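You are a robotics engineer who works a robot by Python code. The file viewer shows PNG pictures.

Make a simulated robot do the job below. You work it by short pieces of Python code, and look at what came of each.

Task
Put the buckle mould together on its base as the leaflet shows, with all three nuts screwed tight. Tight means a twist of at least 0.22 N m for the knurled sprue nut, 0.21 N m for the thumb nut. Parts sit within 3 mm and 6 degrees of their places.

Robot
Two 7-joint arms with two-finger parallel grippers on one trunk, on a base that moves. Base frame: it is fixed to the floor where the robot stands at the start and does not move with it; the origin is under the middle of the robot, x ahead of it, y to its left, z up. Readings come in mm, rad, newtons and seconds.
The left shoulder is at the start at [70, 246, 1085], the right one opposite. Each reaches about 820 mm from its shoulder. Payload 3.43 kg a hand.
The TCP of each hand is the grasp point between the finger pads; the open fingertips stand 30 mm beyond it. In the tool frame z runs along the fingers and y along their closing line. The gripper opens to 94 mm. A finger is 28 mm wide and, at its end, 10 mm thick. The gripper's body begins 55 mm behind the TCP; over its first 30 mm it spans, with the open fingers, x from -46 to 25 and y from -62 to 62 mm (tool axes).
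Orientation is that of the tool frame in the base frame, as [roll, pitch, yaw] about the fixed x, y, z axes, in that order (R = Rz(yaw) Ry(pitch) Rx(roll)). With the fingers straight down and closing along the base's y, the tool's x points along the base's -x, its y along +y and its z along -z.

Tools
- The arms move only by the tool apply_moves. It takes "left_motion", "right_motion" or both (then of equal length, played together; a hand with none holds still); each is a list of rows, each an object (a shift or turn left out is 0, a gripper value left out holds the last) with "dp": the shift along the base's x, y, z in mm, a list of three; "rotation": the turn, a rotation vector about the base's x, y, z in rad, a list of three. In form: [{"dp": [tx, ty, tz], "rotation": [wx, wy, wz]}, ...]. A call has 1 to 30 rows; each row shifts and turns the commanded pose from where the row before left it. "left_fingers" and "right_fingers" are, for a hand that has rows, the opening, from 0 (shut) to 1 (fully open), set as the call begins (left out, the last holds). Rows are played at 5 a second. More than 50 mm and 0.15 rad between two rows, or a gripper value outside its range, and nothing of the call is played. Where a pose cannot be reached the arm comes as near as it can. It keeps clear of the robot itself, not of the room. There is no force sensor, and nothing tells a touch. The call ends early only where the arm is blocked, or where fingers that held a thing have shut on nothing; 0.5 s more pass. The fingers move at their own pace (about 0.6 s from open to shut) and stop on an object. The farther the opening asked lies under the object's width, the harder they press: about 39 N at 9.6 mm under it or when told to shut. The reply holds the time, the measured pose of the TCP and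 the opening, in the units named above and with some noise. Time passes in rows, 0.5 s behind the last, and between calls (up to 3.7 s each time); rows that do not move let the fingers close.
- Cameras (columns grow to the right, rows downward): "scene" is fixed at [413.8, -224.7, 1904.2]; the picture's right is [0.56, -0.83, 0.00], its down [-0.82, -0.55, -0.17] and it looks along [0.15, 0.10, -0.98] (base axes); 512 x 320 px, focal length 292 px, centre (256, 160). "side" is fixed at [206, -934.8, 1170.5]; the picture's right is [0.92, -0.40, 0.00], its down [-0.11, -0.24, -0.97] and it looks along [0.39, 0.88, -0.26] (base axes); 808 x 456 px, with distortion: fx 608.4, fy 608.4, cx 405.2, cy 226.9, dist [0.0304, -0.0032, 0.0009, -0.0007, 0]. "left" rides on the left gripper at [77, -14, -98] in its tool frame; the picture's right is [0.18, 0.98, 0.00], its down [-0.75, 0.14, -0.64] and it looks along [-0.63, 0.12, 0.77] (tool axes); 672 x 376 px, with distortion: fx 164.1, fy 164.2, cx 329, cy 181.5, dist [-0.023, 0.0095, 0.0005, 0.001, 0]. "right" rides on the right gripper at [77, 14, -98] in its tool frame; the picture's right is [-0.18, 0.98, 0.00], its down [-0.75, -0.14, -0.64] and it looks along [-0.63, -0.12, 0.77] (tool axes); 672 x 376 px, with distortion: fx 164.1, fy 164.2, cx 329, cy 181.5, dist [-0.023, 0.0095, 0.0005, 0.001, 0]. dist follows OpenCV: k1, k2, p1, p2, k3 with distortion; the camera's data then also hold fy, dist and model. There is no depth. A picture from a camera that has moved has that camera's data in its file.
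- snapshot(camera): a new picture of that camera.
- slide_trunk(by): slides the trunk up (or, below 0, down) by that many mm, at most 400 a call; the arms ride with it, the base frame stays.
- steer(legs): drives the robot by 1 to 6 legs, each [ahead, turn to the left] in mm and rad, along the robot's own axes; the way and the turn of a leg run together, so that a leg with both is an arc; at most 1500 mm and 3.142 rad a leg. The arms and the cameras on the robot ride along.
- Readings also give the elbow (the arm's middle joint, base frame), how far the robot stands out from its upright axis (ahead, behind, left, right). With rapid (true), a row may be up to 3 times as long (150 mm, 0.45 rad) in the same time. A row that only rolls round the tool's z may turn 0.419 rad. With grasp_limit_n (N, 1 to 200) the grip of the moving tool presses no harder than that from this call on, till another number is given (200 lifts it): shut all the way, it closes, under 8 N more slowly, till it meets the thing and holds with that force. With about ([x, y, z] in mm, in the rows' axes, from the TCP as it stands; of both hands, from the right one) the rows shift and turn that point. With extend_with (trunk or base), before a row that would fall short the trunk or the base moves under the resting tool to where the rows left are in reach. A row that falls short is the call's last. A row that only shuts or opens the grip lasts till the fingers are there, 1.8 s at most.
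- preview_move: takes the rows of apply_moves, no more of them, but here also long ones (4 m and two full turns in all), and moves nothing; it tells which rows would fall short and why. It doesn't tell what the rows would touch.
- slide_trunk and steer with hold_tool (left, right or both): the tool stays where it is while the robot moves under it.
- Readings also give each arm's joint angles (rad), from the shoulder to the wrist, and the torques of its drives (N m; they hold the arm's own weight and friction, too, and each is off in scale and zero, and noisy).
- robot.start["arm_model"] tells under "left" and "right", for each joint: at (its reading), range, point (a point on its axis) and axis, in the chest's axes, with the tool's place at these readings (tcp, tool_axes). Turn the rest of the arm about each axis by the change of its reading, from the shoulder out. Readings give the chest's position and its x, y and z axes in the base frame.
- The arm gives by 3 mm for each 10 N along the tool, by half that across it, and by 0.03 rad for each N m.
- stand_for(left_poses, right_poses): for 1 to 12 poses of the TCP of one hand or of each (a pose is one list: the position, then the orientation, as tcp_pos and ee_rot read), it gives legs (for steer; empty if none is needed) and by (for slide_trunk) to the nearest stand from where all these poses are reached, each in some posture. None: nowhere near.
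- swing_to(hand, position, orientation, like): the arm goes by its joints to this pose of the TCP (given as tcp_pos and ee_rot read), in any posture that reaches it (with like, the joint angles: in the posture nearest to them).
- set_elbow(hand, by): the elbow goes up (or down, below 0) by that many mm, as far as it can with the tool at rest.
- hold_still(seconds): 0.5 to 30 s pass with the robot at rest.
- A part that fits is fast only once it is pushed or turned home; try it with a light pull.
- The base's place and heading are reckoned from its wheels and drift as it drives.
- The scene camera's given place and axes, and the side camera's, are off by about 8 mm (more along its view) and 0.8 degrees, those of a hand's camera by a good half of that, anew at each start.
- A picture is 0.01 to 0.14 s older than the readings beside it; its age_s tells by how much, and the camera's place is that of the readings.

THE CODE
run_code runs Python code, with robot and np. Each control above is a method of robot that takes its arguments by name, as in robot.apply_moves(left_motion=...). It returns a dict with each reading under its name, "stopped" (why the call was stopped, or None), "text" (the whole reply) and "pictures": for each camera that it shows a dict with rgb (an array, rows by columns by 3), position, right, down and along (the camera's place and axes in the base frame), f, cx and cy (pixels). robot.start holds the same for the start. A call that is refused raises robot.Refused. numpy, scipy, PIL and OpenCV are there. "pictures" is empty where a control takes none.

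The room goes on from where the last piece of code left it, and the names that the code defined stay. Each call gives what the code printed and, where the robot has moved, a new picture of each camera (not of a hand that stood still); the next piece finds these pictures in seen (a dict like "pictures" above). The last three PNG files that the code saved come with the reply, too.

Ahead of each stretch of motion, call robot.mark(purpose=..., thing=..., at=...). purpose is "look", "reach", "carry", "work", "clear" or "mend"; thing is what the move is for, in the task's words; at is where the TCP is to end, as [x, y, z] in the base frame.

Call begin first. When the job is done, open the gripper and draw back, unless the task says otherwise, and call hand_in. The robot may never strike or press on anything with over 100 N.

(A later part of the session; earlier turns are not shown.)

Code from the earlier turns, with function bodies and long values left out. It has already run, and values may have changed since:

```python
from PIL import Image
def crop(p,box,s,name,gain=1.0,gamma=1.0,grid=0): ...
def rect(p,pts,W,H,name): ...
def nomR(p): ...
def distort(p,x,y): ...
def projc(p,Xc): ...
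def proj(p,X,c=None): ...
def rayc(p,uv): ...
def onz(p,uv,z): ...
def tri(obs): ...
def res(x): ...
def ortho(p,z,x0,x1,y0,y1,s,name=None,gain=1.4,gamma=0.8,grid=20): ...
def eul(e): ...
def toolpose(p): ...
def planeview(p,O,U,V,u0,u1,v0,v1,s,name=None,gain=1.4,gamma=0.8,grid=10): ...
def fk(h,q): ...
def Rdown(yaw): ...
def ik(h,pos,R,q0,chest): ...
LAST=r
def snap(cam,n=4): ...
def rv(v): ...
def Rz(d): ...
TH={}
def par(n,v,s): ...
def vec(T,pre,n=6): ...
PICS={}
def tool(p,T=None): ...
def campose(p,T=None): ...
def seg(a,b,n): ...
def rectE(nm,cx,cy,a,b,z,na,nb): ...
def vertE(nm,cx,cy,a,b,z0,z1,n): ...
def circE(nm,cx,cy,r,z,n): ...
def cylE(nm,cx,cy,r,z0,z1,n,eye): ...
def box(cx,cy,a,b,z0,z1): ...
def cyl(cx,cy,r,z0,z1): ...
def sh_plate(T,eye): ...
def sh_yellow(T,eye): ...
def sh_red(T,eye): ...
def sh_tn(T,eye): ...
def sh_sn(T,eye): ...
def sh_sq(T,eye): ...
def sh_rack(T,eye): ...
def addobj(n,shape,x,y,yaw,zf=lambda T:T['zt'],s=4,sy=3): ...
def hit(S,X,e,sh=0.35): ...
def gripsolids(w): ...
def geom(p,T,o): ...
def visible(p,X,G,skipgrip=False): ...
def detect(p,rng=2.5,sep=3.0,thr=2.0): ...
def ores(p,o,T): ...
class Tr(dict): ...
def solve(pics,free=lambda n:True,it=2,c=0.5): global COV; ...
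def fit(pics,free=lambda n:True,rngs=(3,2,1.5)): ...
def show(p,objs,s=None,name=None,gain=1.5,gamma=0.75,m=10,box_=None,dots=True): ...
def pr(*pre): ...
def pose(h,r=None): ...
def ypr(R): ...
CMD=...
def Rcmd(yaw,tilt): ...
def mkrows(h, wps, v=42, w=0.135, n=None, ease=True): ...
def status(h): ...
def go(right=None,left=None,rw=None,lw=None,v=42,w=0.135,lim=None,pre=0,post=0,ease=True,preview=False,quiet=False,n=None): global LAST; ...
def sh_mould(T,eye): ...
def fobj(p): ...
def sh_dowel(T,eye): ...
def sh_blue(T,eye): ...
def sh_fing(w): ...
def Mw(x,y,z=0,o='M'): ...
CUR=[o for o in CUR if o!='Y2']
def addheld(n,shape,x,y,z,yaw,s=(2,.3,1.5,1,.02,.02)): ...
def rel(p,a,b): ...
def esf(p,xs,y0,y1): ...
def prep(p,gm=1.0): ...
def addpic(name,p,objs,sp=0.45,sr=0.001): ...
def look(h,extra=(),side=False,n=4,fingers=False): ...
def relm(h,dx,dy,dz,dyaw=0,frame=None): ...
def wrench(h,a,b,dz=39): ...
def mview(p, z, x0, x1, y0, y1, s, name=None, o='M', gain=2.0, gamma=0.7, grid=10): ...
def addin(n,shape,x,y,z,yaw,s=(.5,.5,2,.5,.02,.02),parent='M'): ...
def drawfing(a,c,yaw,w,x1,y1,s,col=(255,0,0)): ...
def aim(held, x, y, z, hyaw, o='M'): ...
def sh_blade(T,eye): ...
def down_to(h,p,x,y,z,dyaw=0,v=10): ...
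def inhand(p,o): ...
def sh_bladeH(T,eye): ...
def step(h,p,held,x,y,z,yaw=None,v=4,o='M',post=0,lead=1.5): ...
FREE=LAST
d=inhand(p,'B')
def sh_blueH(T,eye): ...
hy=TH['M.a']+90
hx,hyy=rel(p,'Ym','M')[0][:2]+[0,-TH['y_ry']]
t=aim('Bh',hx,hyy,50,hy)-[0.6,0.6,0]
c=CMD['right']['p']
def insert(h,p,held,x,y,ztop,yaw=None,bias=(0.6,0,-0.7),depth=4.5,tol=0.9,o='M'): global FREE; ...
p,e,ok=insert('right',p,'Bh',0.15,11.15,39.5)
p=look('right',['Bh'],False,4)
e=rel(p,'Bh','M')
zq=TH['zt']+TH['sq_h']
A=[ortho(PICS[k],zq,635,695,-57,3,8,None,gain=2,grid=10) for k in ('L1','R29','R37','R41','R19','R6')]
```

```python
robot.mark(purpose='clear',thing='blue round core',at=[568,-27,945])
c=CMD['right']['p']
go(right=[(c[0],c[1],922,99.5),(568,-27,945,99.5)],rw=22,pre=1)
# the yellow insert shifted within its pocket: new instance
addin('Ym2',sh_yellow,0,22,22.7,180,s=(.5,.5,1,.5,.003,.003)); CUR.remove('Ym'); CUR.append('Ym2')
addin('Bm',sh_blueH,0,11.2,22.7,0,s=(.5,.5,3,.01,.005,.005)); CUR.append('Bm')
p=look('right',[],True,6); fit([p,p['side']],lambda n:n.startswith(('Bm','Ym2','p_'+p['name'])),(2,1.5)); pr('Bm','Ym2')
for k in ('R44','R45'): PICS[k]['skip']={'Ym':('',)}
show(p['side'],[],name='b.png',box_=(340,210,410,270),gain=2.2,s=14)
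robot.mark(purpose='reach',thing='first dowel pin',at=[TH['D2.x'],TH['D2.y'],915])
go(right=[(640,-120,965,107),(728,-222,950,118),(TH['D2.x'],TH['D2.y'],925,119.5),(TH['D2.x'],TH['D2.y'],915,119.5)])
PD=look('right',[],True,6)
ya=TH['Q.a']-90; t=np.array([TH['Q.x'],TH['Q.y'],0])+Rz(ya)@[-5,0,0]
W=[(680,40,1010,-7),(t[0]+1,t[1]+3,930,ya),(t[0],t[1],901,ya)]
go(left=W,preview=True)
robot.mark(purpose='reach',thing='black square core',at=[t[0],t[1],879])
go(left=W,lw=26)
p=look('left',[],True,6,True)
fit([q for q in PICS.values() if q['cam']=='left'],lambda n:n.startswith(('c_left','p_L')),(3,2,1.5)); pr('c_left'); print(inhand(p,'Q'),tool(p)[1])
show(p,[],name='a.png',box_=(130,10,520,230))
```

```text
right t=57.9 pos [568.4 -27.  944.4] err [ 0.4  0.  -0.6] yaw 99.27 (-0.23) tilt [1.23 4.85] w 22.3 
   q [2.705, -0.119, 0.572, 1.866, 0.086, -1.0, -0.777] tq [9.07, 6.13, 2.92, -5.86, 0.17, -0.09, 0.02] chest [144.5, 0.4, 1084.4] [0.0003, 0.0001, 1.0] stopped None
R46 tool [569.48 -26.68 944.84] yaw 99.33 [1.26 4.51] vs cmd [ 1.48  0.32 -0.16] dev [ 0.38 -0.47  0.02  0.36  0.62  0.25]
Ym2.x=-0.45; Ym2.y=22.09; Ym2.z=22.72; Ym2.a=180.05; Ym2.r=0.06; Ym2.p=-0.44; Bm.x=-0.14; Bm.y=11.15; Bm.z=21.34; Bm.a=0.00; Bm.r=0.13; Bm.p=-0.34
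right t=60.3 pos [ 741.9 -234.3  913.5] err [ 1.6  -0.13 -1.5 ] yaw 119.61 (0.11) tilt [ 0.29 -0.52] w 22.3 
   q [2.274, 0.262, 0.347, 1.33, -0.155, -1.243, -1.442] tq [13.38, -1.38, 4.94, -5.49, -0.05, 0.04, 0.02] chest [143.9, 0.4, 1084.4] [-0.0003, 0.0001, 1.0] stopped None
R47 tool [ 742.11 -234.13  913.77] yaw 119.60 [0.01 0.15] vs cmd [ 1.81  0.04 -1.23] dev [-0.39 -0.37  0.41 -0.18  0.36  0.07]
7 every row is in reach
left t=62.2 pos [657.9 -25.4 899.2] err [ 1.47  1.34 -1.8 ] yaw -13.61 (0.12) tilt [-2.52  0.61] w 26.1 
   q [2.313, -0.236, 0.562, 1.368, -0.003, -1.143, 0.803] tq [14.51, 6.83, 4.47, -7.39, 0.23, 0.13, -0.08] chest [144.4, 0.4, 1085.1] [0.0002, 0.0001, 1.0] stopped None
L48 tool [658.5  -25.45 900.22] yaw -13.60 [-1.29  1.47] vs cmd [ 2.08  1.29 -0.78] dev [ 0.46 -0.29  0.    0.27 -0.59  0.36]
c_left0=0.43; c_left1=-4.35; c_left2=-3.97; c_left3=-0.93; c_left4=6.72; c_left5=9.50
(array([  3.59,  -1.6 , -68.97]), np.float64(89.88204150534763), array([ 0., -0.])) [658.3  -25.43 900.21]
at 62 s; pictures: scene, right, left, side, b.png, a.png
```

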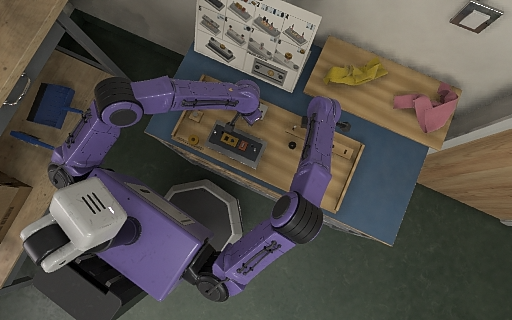

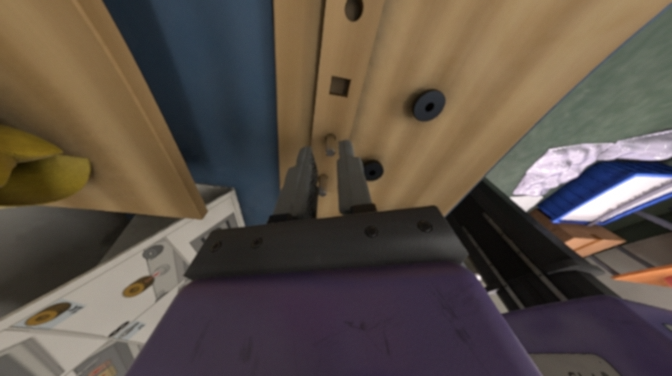

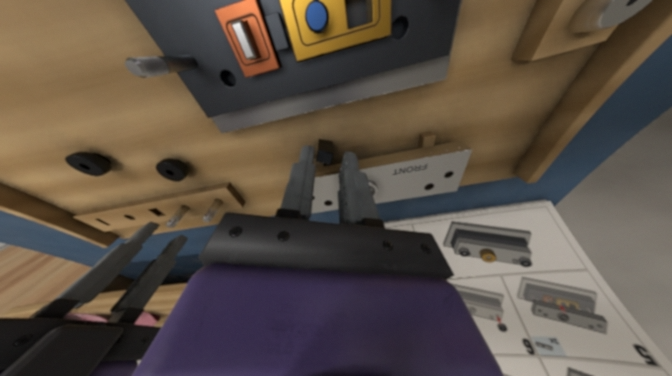

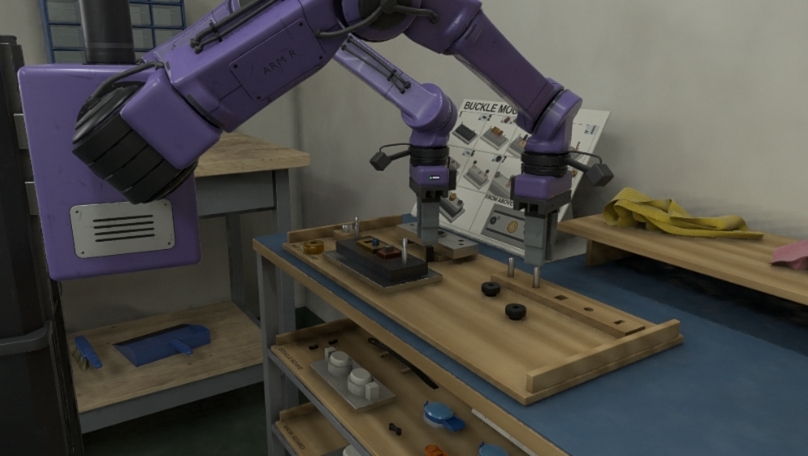

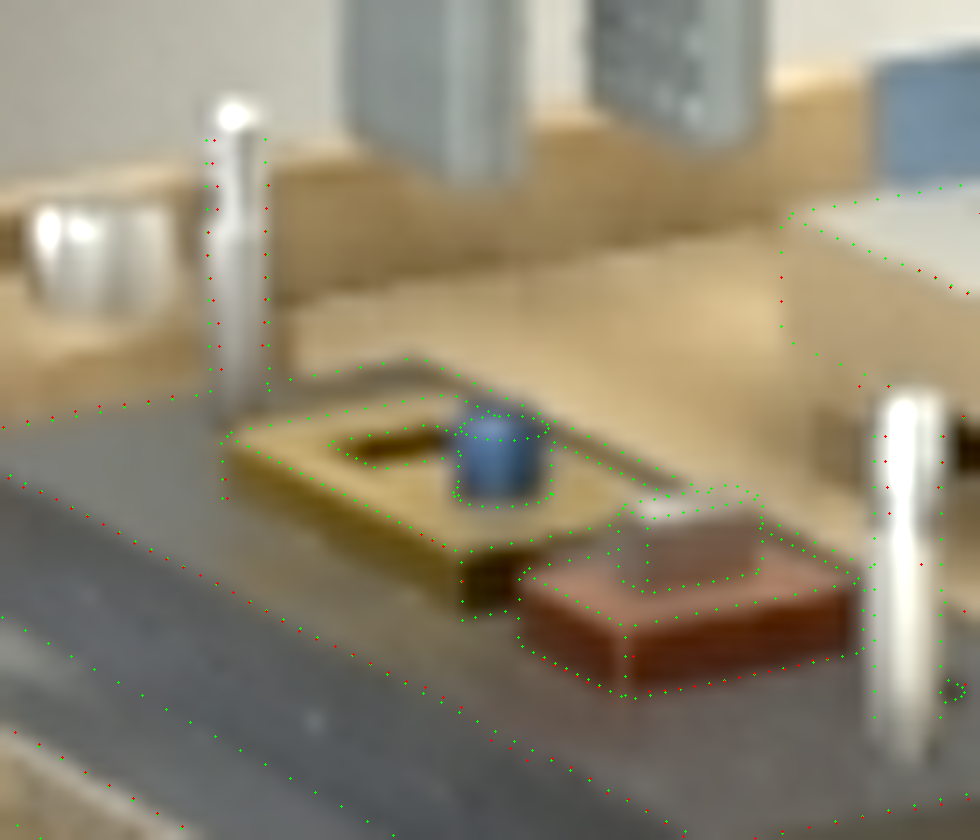

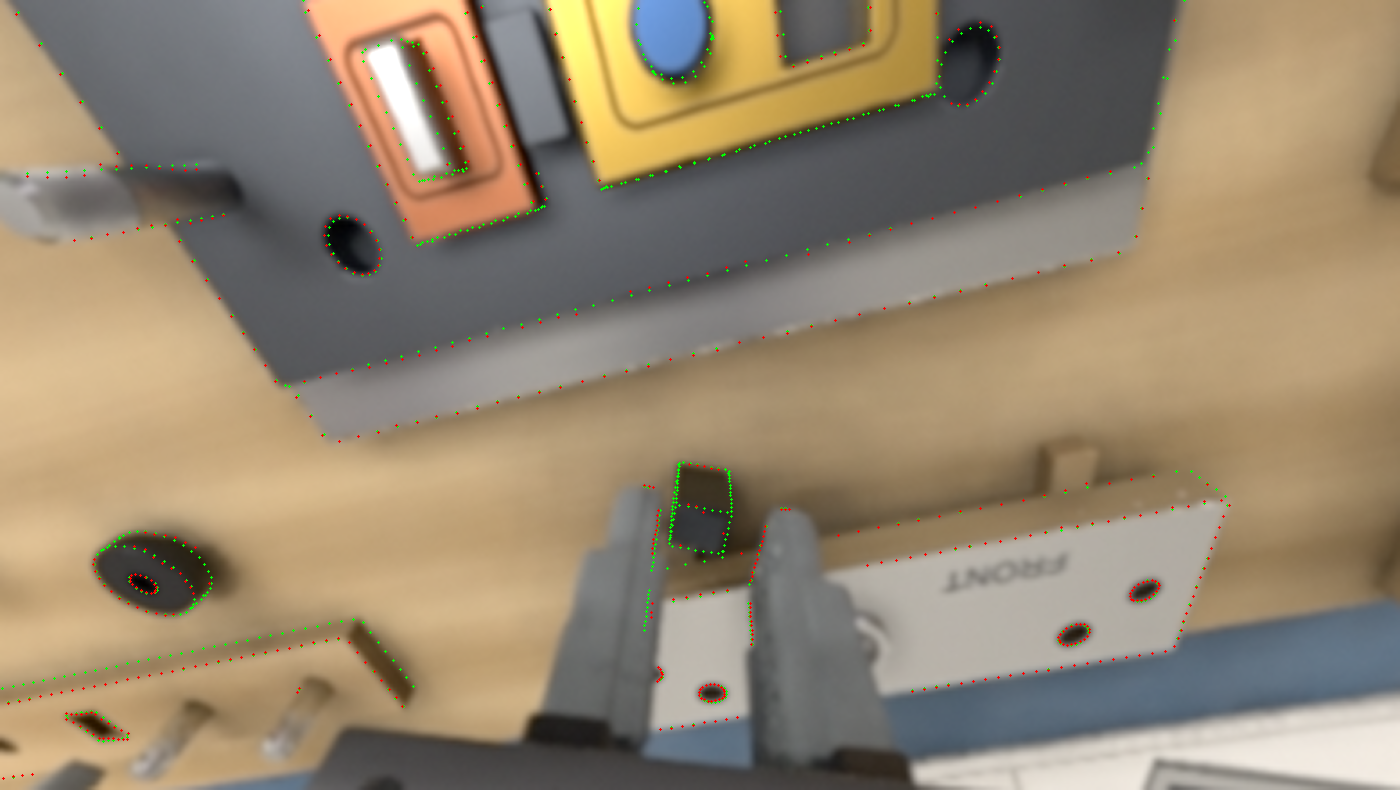

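```python
PL=p
fit(list(PICS.values()),rngs=(1.5,)); pr('c_','zt','M.','Q.','sq','Rm','Ym2','Bm','BDm','dh','y_s','st_')
ya=TH['Q.a']-90; t=np.array([TH['Q.x'],TH['Q.y'],0])+Rz(ya)@[-5,0,0]
down_to('left',p,t[0],t[1],879.2)
p=look('left',[],True,6,True); PQ=p
fit([q for q in PICS.values() if 'Q' in q['objs']],lambda n:n.startswith(('sq','Q.','p_'+p['name'])),(1.5,)); pr('sq','Q.'); print(inhand(p,'Q'))
show(p,[],name='a.png',box_=(290,120,370,200),gain=2); show(PL,[],name='b.png',box_=(110,0,420,100),gain=1.6,dots=False)
```

```text
c_scene0=1.90; c_scene1=2.34; c_scene2=14.95; c_scene3=-13.33; c_scene4=-1.13; c_scene5=-8.83; c_side0=6.58; c_side1=-0.55; c_side2=-7.12; c_side3=-2.91; c_side4=2.88; c_side5=-3.93; c_left0=0.53; c_left1=-4.37; c_left2=-4.14; c_left3=-1.74; c_left4=6.18; c_left5=9.28; c_right0=2.43; c_right1=-0.91; c_right2=1.95; c_right3=0.20; c_right4=-7.81; c_right5=-2.82; zt=831.36; dh_x=13.89; dh_y=58.99; dh_r=4.97; st_y=77.17; st_r=3.74; st_h=42.00; y_sy=-12.16; y_sa=15.40; y_sb=13.34; sq_a=15.53; sq_b=13.56; sq_h=26.05; M.x=564.92; M.y=-35.59; M.a=9.54; Q.x=661.31; Q.y=-27.78; Q.a=76.32; Rm.x=0.19; Rm.y=-30.51; Rm.z=22.66; Rm.a=-0.17; Rm.r=27.66; Rm.p=-2.69; BDm.x=-0.00; BDm.y=-31.06; BDm.z=22.53; BDm.a=0.08; BDm.r=-0.24; BDm.p=-0.08; Ym2.x=-0.28; Ym2.y=22.28; Ym2.z=22.38; Ym2.a=179.88; Ym2.r=-0.10; Ym2.p=-0.15; Bm.x=-0.14; Bm.y=11.15; Bm.z=21.40; Bm.a=0.00; Bm.r=0.12; Bm.p=-0.33
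left t=63.5 pos [656.6 -28.1 879.6] err [ 2.07  0.08 -0.51] yaw -13.61 (0.12) tilt [-2.99 -1.33] w 26.1 
   q [2.262, -0.222, 0.588, 1.377, -0.093, -1.105, 0.843] tq [14.93, 5.76, 4.83, -7.0, 0.3, 0.14, -0.05] chest [144.3, 0.1, 1084.6] [0.0001, -0.0002, 1.0] stopped None
L49 tool [654.95 -27.79 879.56] yaw -13.58 [-2.66  1.15] vs cmd [ 0.42  0.39 -0.55] dev [-0.75  0.29  0.04 -0.69  0.09  0.22]
sq_a=15.54; sq_b=13.55; sq_h=26.02; Q.x=661.31; Q.y=-27.77; Q.a=76.30
(array([  6.22,   1.66, -48.19]), np.float64(89.88192541356267), array([ 0., -0.]))
at 63 s; pictures: scene, left, side, a.png, b.png
```

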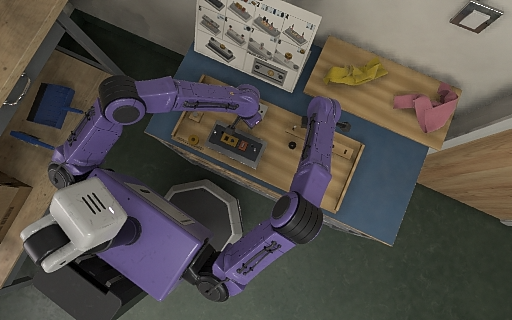

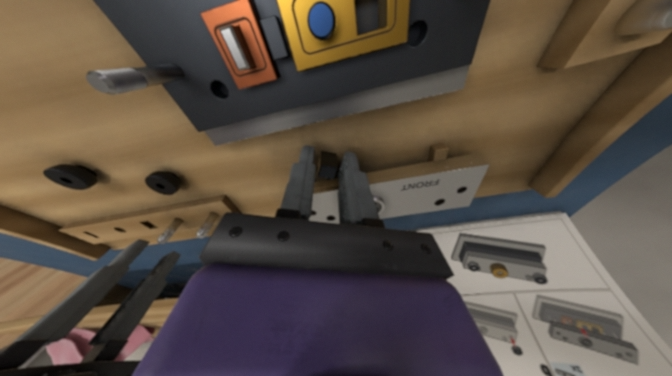

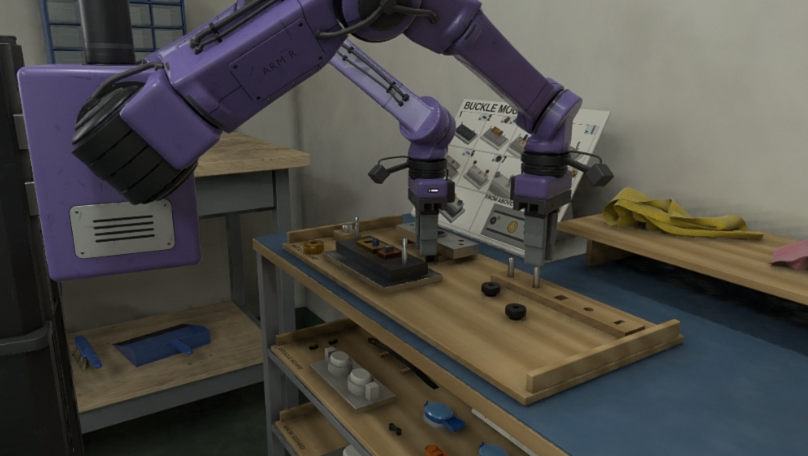

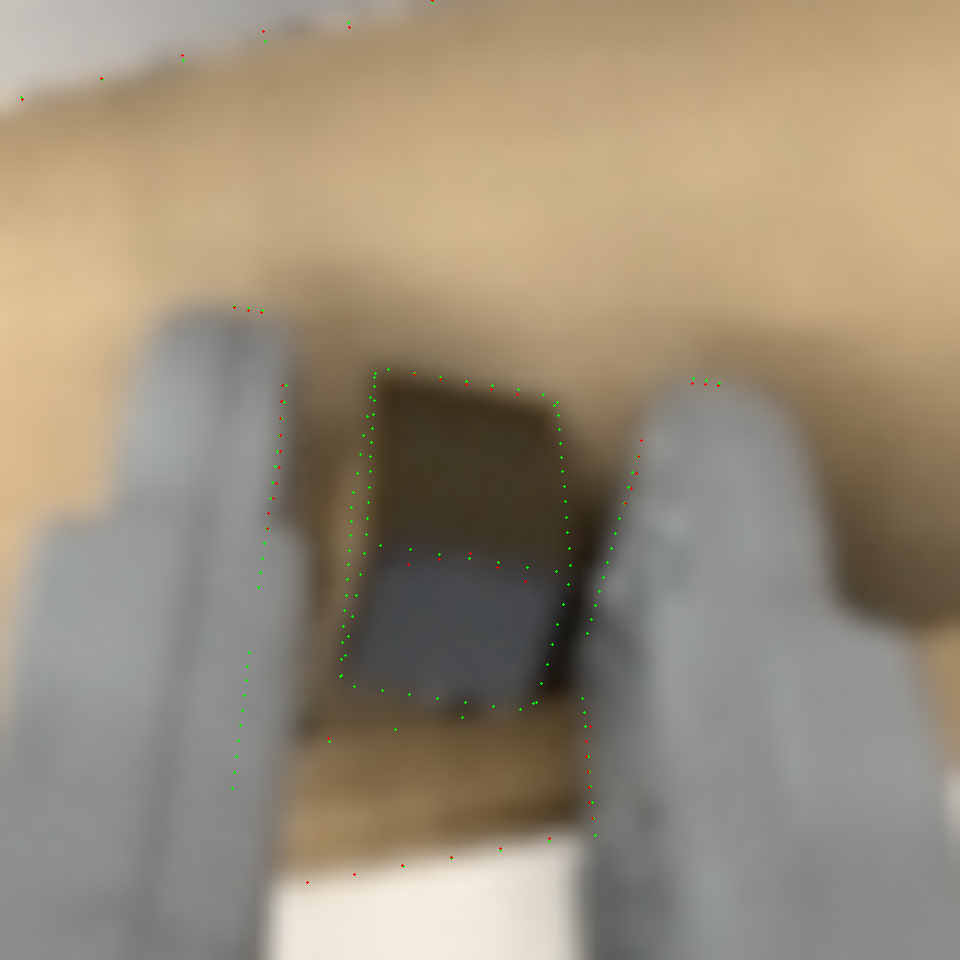

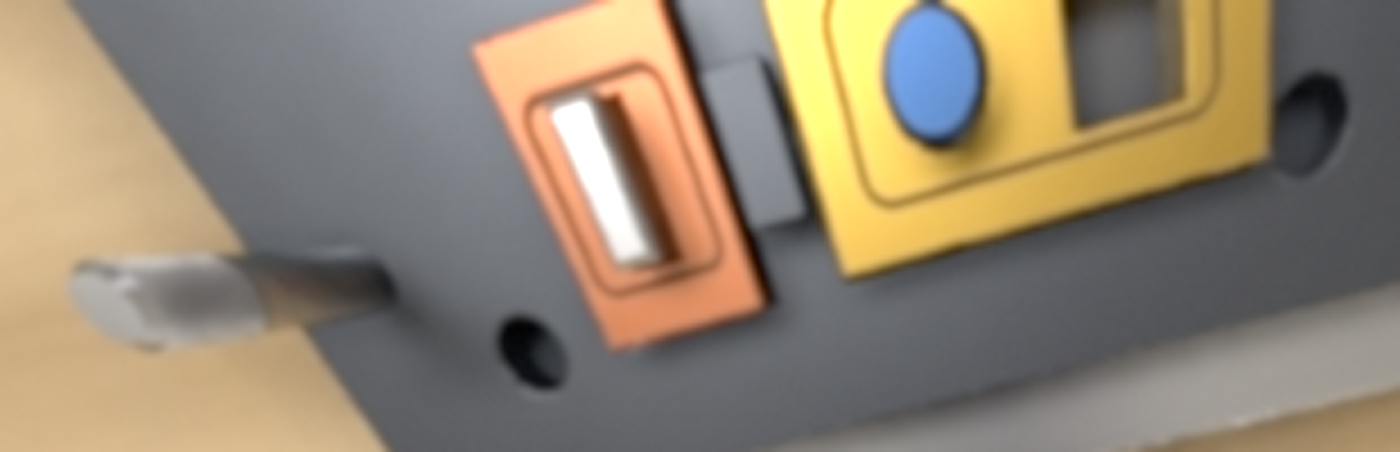

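```python
go(left=[relm('left',0.3,1.3,-0.3,frame=ya)],n=1)
p=look('left',[],False,3); print(inhand(p,'Q'))
go(left=[],lw=0,n=2)
CUR.remove('Q')
p=look('left',[],False,4); d=inhand(p,'Q'); print(d)
def sh_sqH(T,eye):
    H=T['sq_h'];a,b=T['sq_a'],T['sq_b']
    return rectE('t',0,0,a,b,H,7,7)+rectE('b',0,0,a,b,0,7,7)+vertE('v',0,0,a,b,0,H,12),[box(0,0,a,b,0,H)]
addheld('Qh',sh_sqH,d[0][0],0,d[0][2],90,s=(.4,.2,.4,.3,.002,.01))
hy=TH['M.a']-90; QX,QY=TH['Ym2.x'],TH['Ym2.y']-TH['y_sy']; print(QX,QY)
t=aim('Qh',QX,QY,50,hy)-[1,0.6,0]; c=CMD['left']['p']
if LAST['left_width']>12:
    robot.mark(purpose='carry',thing='black square core',at=[t[0],t[1],903])
    go(left=[(c[0]-1,c[1],905,ya),(635,-20,945,-28),(575,0,950,-72),(t[0],t[1],941,hy),(*t,hy)],post=1)
    p=look('left',['Qh'],True,6); print(rel(p,'Qh','M'))
    show(p,[],name='a.png',box_=(240,20,420,200),gain=2); show(p['side'],[],name='b.png',box_=(330,205,400,265),gain=2.2,s=16)
```

```text
left t=64.0 pos [656.2 -26.2 879.7] err [ 1.07  0.79 -0.11] yaw -13.61 (0.12) tilt [-2.99 -1.33] w 26.1 
   q [2.262, -0.22, 0.586, 1.379, -0.094, -1.103, 0.841] tq [15.13, 6.49, 4.53, -7.16, 0.26, 0.15, -0.11] chest [144.3, 0.2, 1084.6] [0.0002, -0.0001, 1.0] stopped None
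L50 tool [655.23 -26.88 879.22] yaw -13.57 [-2.77  0.49] vs cmd [ 0.1   0.1  -0.59] dev [-0.77 -0.06 -0.78  0.51  1.01  1.13]
(array([  6.12,   0.69, -47.86]), np.float64(89.87650806508663), array([0., 0.]))
left t=64.7 pos [656.4 -26.1 879.6] err [ 1.27  0.89 -0.21] yaw -13.61 (0.12) tilt [-2.99 -1.33] w 14.9 
   q [2.262, -0.22, 0.586, 1.379, -0.093, -1.103, 0.841] tq [14.67, 5.56, 4.58, -7.17, 0.32, 0.11, -0.08] chest [144.3, 0.3, 1084.6] [0.0001, -0.0001, 1.0] stopped None
L51 tool [655.43 -26.73 879.21] yaw -13.57 [-2.4   0.42] vs cmd [ 0.3   0.25 -0.6 ] dev [-0.76  0.02 -0.73  0.69  0.85  1.13]
(array([  5.96,   0.49, -47.84]), np.float64(89.87618461882303), array([0., 0.]))
-0.2818204267104687 34.4377112875401
left t=67.4 pos [558.3   3.6 929.3] err [1.36 0.   0.09] yaw -80.48 (-0.02) tilt [-0.26  1.57] w 14.9 
   q [2.414, 0.12, 0.859, 1.857, -0.436, -1.141, 0.052] tq [11.86, 4.74, 6.91, -6.42, 0.26, 0.12, -0.06] chest [144.2, 0.0, 1085.3] [0.0006, -0.0003, 1.0] stopped None
L52 tool [558.33   3.91 928.82] yaw -80.43 [-0.49  2.02] vs cmd [ 1.38  0.31 -0.39] dev [ 0.31  0.82 -0.48 -0.03  0.16  0.84]
(array([-0.05, 34.08, 49.61]), np.float64(0.03270410173595366), array([-0.15,  2.07]))
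at 67 s; pictures: scene, left, side, a.png, b.png
```

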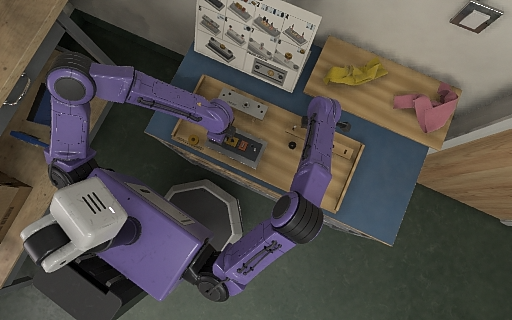

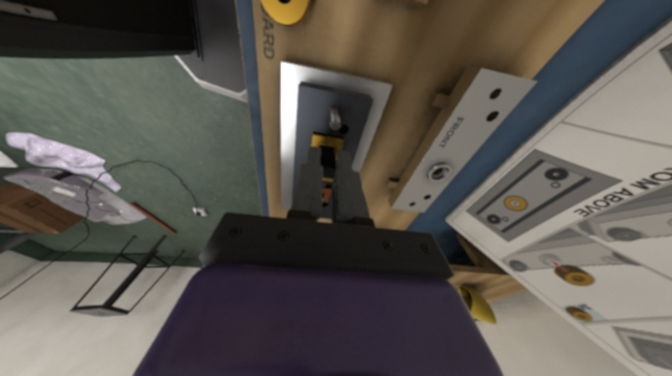

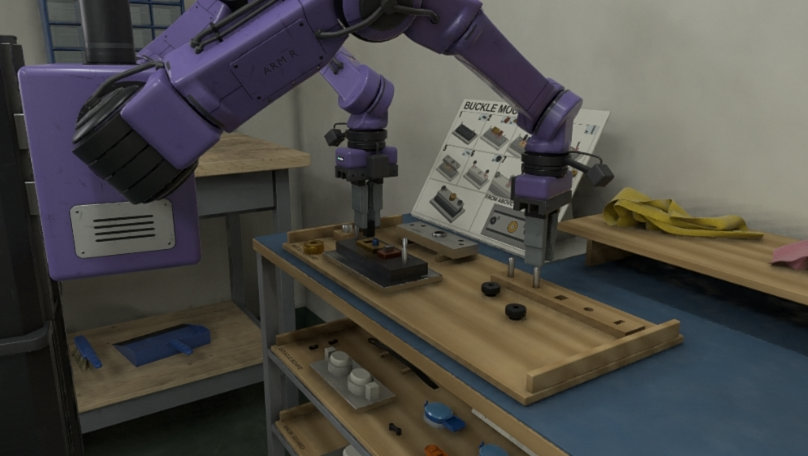

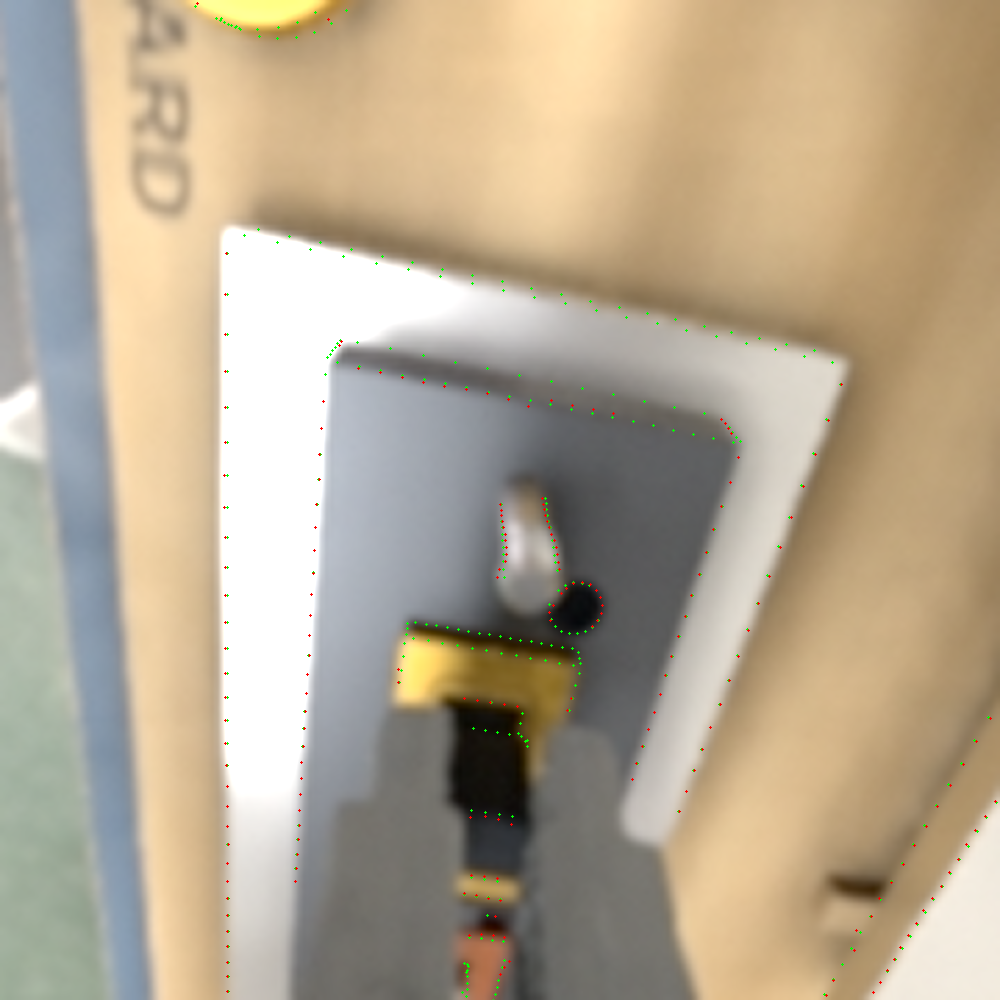

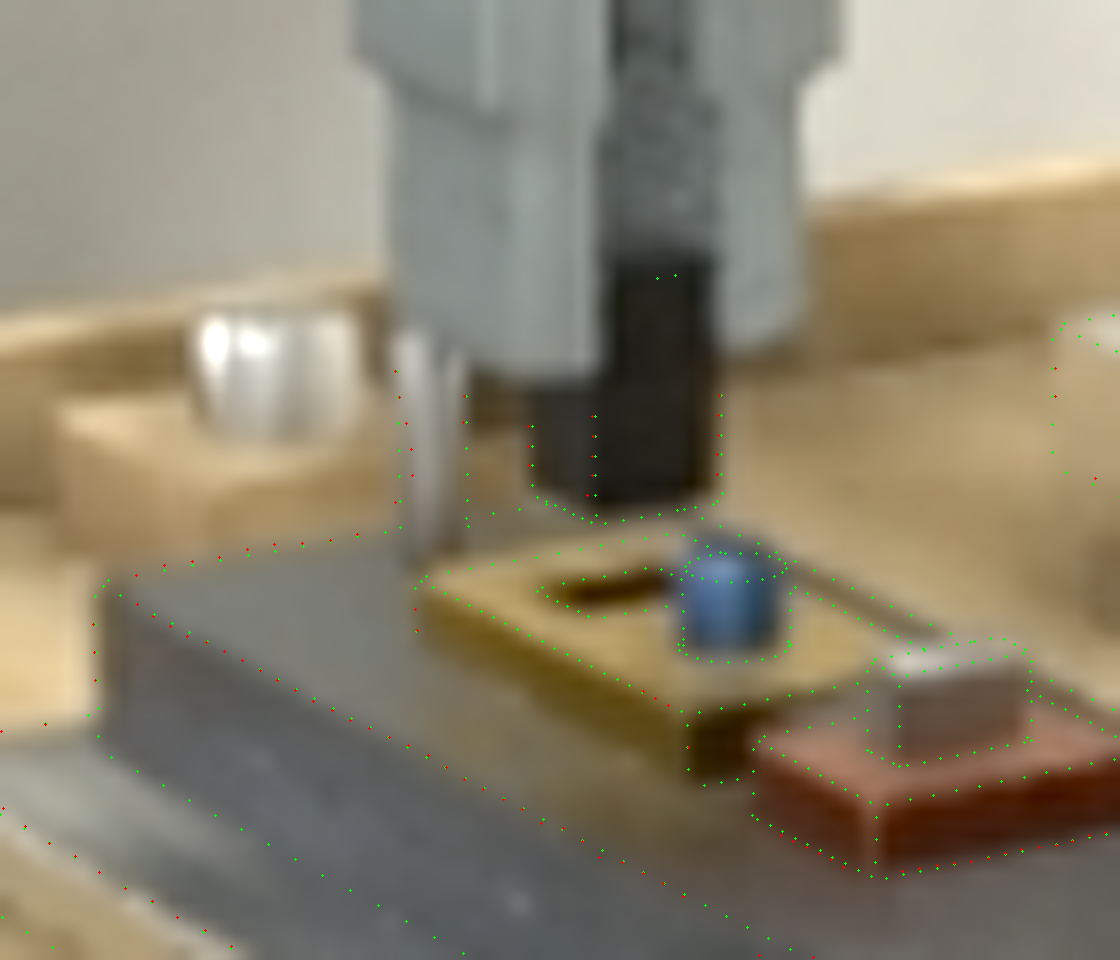

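```python
fit([q for q in PICS.values() if q['cam']=='left'],lambda n:n.startswith(('c_left','p_L')),(1.5,1.5)); pr('c_left'); d=inhand(PICS['L51'],'Q'); print(d)
par('Qh.x',d[0][0]+0.2,.3); par('Qh.z',d[0][2],.3); print(rel(p,'Qh','M'))
p,e,ok=insert('left',p,'Qh',QX,QY-0.1,39.4,yaw=0,bias=(-0.3,0,-0.3)); print(ok)
show(p,[],name='a.png',box_=(290,110,370,190),gain=2)
```

```text
c_left0=0.49; c_left1=-4.60; c_left2=-4.14; c_left3=-1.06; c_left4=6.66; c_left5=8.74
(array([  5.7 ,   0.46, -48.05]), np.float64(89.91270309534458), array([0., 0.]))
(array([-0.03, 33.82, 49.61]), np.float64(0.008441385566909503), array([-0.39,  1.98]))
left t=68.4 pos [558.2   2.9 920.6] err [ 1.29 -1.21 -0.3 ] yaw -80.36 (0.10) tilt [-1.25  1.4 ] w 14.9 
   q [2.402, 0.112, 0.848, 1.862, -0.454, -1.115, 0.052] tq [11.9, 4.5, 6.88, -5.92, 0.19, 0.15, -0.06] chest [143.9, 0.1, 1085.3] [0.0003, -0.0001, 1.0] stopped None
L53 tool [557.77   4.23 920.68] yaw -80.31 [-1.29  1.85] vs cmd [ 0.86  0.11 -0.21] dev [ 0.24  0.32 -0.11 -0.59  0.61  0.4 ]
(array([-0.53, 34.5 , 41.28]), np.float64(0.14597205464247734), array([-0.96,  2.03]))
left t=69.7 pos [558.2   3.8 914.5] err [ 1.02 -0.19 -0.02] yaw -80.25 (0.22) tilt [-8.15  0.21] w 14.9 
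   q [2.382, 0.119, 0.85, 1.864, -0.48, -1.108, 0.063] tq [12.41, 5.43, 5.56, -5.5, 0.0, -0.38, -0.12] chest [142.8, -1.2, 1085.6] [0.0, -0.0006, 1.0] stopped None
wrench [ 0.15 -4.19 -0.72  0.39 -0.    0.05]
L54 tool [558.17   4.29 915.14] yaw -80.29 [-5.86  1.78] vs cmd [0.99 0.3  0.62] dev [ 0.06  0.66 -0.19  0.42  0.42  0.44]
(array([-0.16, 34.28, 35.76]), np.float64(0.16588985771043951), array([-5.49,  2.73]))
True
at 70 s; pictures: scene, left, side, a.png
```

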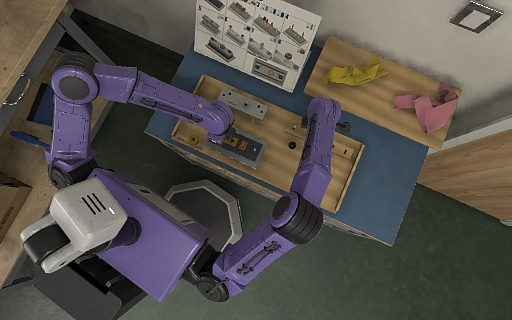

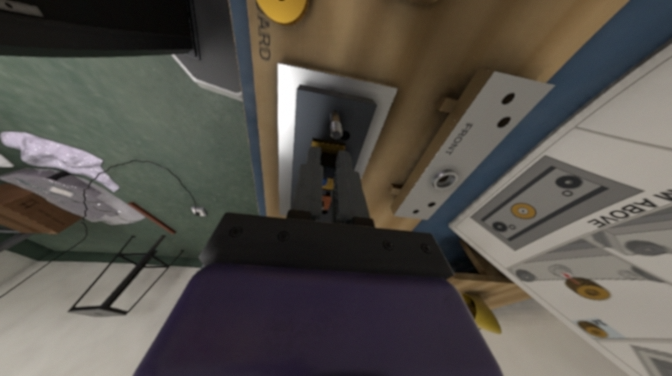

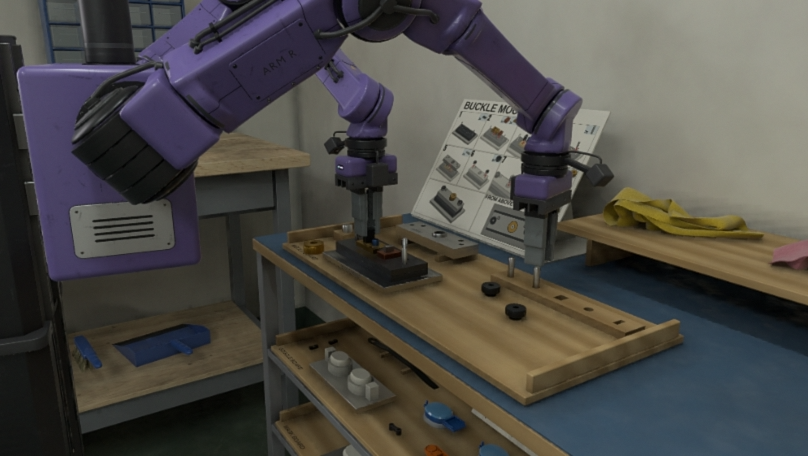

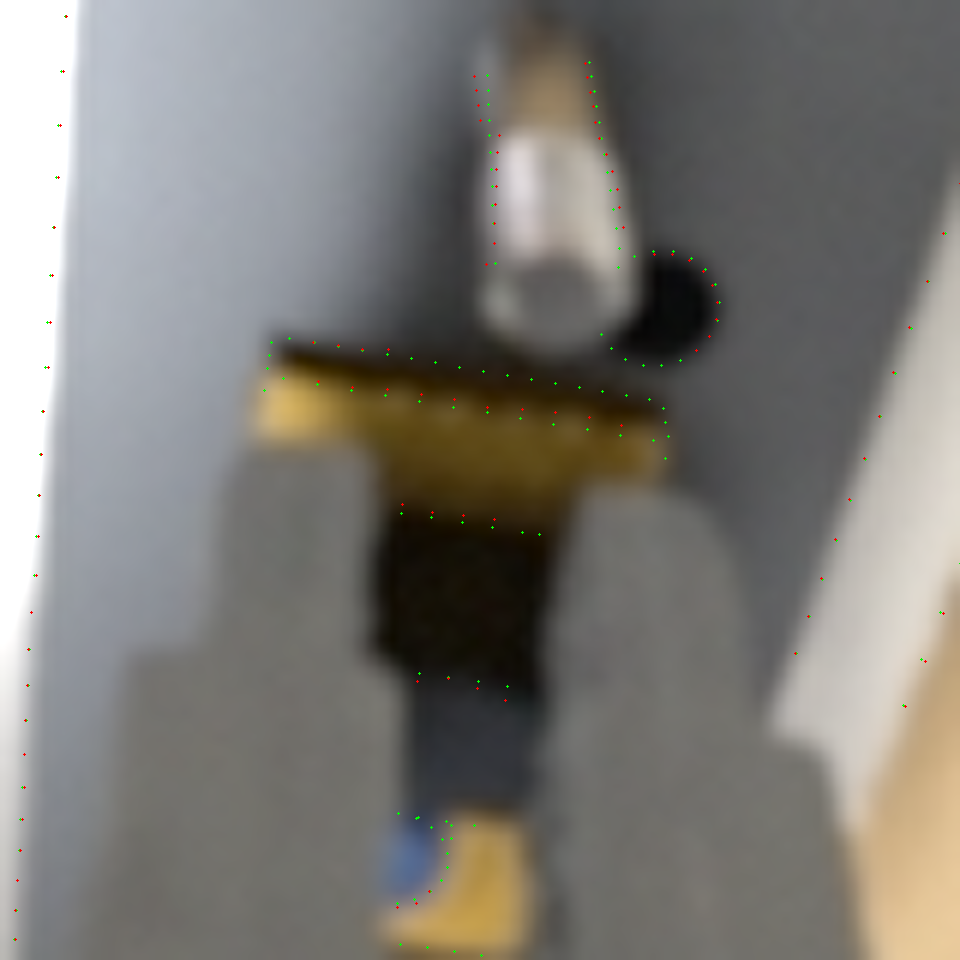

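```python
go(left=[relm('left',-0.1,-0.7,-1.5),relm('left',-0.1,-0.7,-11.2)],v=5); print(wrench('left',FREE,LAST,47))
p=look('left',['Qh'],False,4); e=rel(p,'Qh','M'); print(e)
```

```text
left t=70.9 pos [558.6   4.1 903.6] err [1.4  0.82 0.28] yaw -80.36 (0.10) tilt [-2.41  2.22] w 14.9 
   q [2.363, 0.099, 0.836, 1.861, -0.501, -1.08, 0.061] tq [11.91, 4.38, 6.83, -6.32, 0.18, 0.1, -0.12] chest [143.0, -0.7, 1085.5] [0.0001, -0.0001, 1.0] stopped None
[-0.93  0.29 -0.27 -0.08 -0.23  0.05]
L55 tool [558.74   4.21 903.02] yaw -80.34 [-2.29  2.42] vs cmd [ 1.54  0.93 -0.3 ] dev [-0.25  0.06 -0.43 -0.06  0.45 -0.05]
(array([ 0.38, 34.29, 23.62]), np.float64(0.11562294353741516), array([-1.85,  2.77]))
at 71 s; pictures: scene, left, side
```

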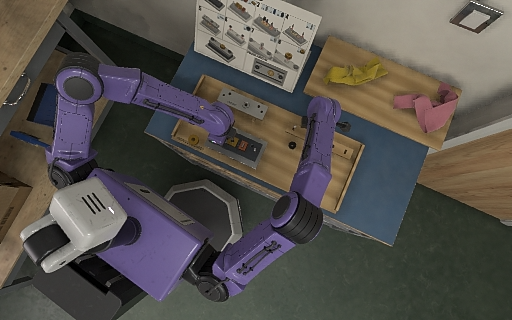

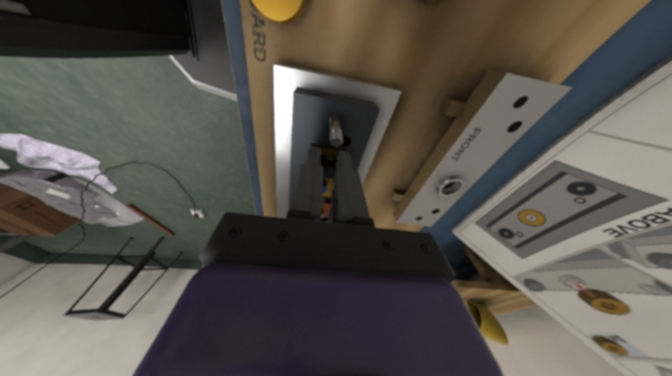

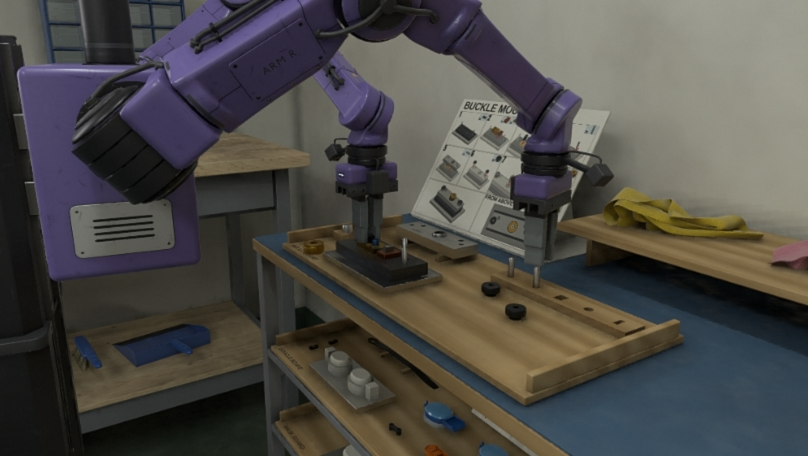

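```python
robot.mark(purpose='clear',thing='black square core',at=[680,175,960])
c=CMD['left']['p']
go(left=[(c[0],c[1],925,hy),(572,8,950,hy),(650,110,962,hy),(680,175,960,hy)],lw=24,pre=1)
addin('Qm',sh_sqH,0,34.3,22.7,0,s=(.5,.5,3,.5,.005,.005)); CUR.append('Qm')
p=look('left',[],True,6,True); PLW=p; fit([p,p['side']],lambda n:n.startswith(('Qm','p_'+p['name'])),(2,1.5)); pr('Qm')
show(p['side'],[],name='b.png',box_=(330,205,420,275),gain=2.2,s=14)
fit([q for q in PICS.values() if 'D2' in q['objs']],lambda n:n.startswith(('dw','D1.','D2.')),(1.5,1.5)); pr('dw','D1.','D2.'); print(inhand(PD,'D2'))
robot.mark(purpose='reach',thing='first dowel pin',at=[TH['D2.x'],TH['D2.y'],892])
down_to('right',PD,TH['D2.x']+.7,TH['D2.y'],891.5)
p=look('right',[],True,6); PD0=p
fit([q for q in PICS.values() if 'D2' in q['objs']],lambda n:n.startswith(('dw','D1.','D2.','p_'+p['name'])),(1.5,)); pr('dw','D1.','D2.'); print(inhand(p,'D2'))
Image.fromarray(np.hstack([show(PD,[],box_=(300,120,360,205),s=11,gain=2),show(p,[],box_=(300,120,360,205),s=11,gain=2)])).save('a.png')
show(p['side'],[],name='c.png',box_=(490,240,570,300),gain=1.8,s=14)
```

```text
left t=73.5 pos [681.8 177.5 960.1] err [1.8 2.5 0.1] yaw -80.36 (0.10) tilt [-2.41  2.22] w 23.6 
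   q [2.335, 0.476, 0.709, 1.604, -0.457, -1.421, -0.309] tq [15.25, -0.4, 8.12, -5.8, 0.2, 0.13, -0.05] chest [143.1, -0.8, 1085.6] [0.0002, -0.0002, 1.0] stopped None
L56 tool [680.81 177.32 960.74] yaw -80.34 [-1.99  3.16] vs cmd [0.81 2.32 0.74] dev [-0.61  0.26  0.43 -0.32  1.15  0.08]
Qm.x=-0.02; Qm.y=34.30; Qm.z=22.70; Qm.a=-0.03; Qm.r=-0.04; Qm.p=-0.09
dw_r=5.03; dw_top=41.07; D1.x=730.89; D1.y=-179.95; D1.a=-0.00; D2.x=740.32; D2.y=-234.10; D2.a=-0.00
(array([  0.75,   1.63, -82.27]), np.float64(-119.5911837771929), array([-0.,  0.]))
right t=74.7 pos [ 740.7 -235.2  893.1] err [ 1.49 -0.88  0.24] yaw 119.55 (0.05) tilt [ 0.29 -0.52] w 22.3 
   q [2.243, 0.26, 0.339, 1.346, -0.183, -1.183, -1.454] tq [12.64, -1.45, 5.25, -5.94, -0.06, 0.07, 0.01] chest [143.4, 0.0, 1085.7] [0.0002, 0.0, 1.0] stopped None
R57 tool [ 740.47 -234.11  892.36] yaw 119.53 [0.23 0.03] vs cmd [ 1.26  0.2  -0.5 ] dev [-0.34  0.03 -0.09  0.1   0.08  0.29]
dw_r=5.03; dw_top=41.08; D1.x=730.91; D1.y=-179.93; D1.a=-0.00; D2.x=740.30; D2.y=-234.12; D2.a=-0.00
(array([  0.07,   0.17, -61.  ]), np.float64(-119.52446367202681), array([0., 0.]))
at 75 s; pictures: scene, right, left, side, b.png, a.png, c.png
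```

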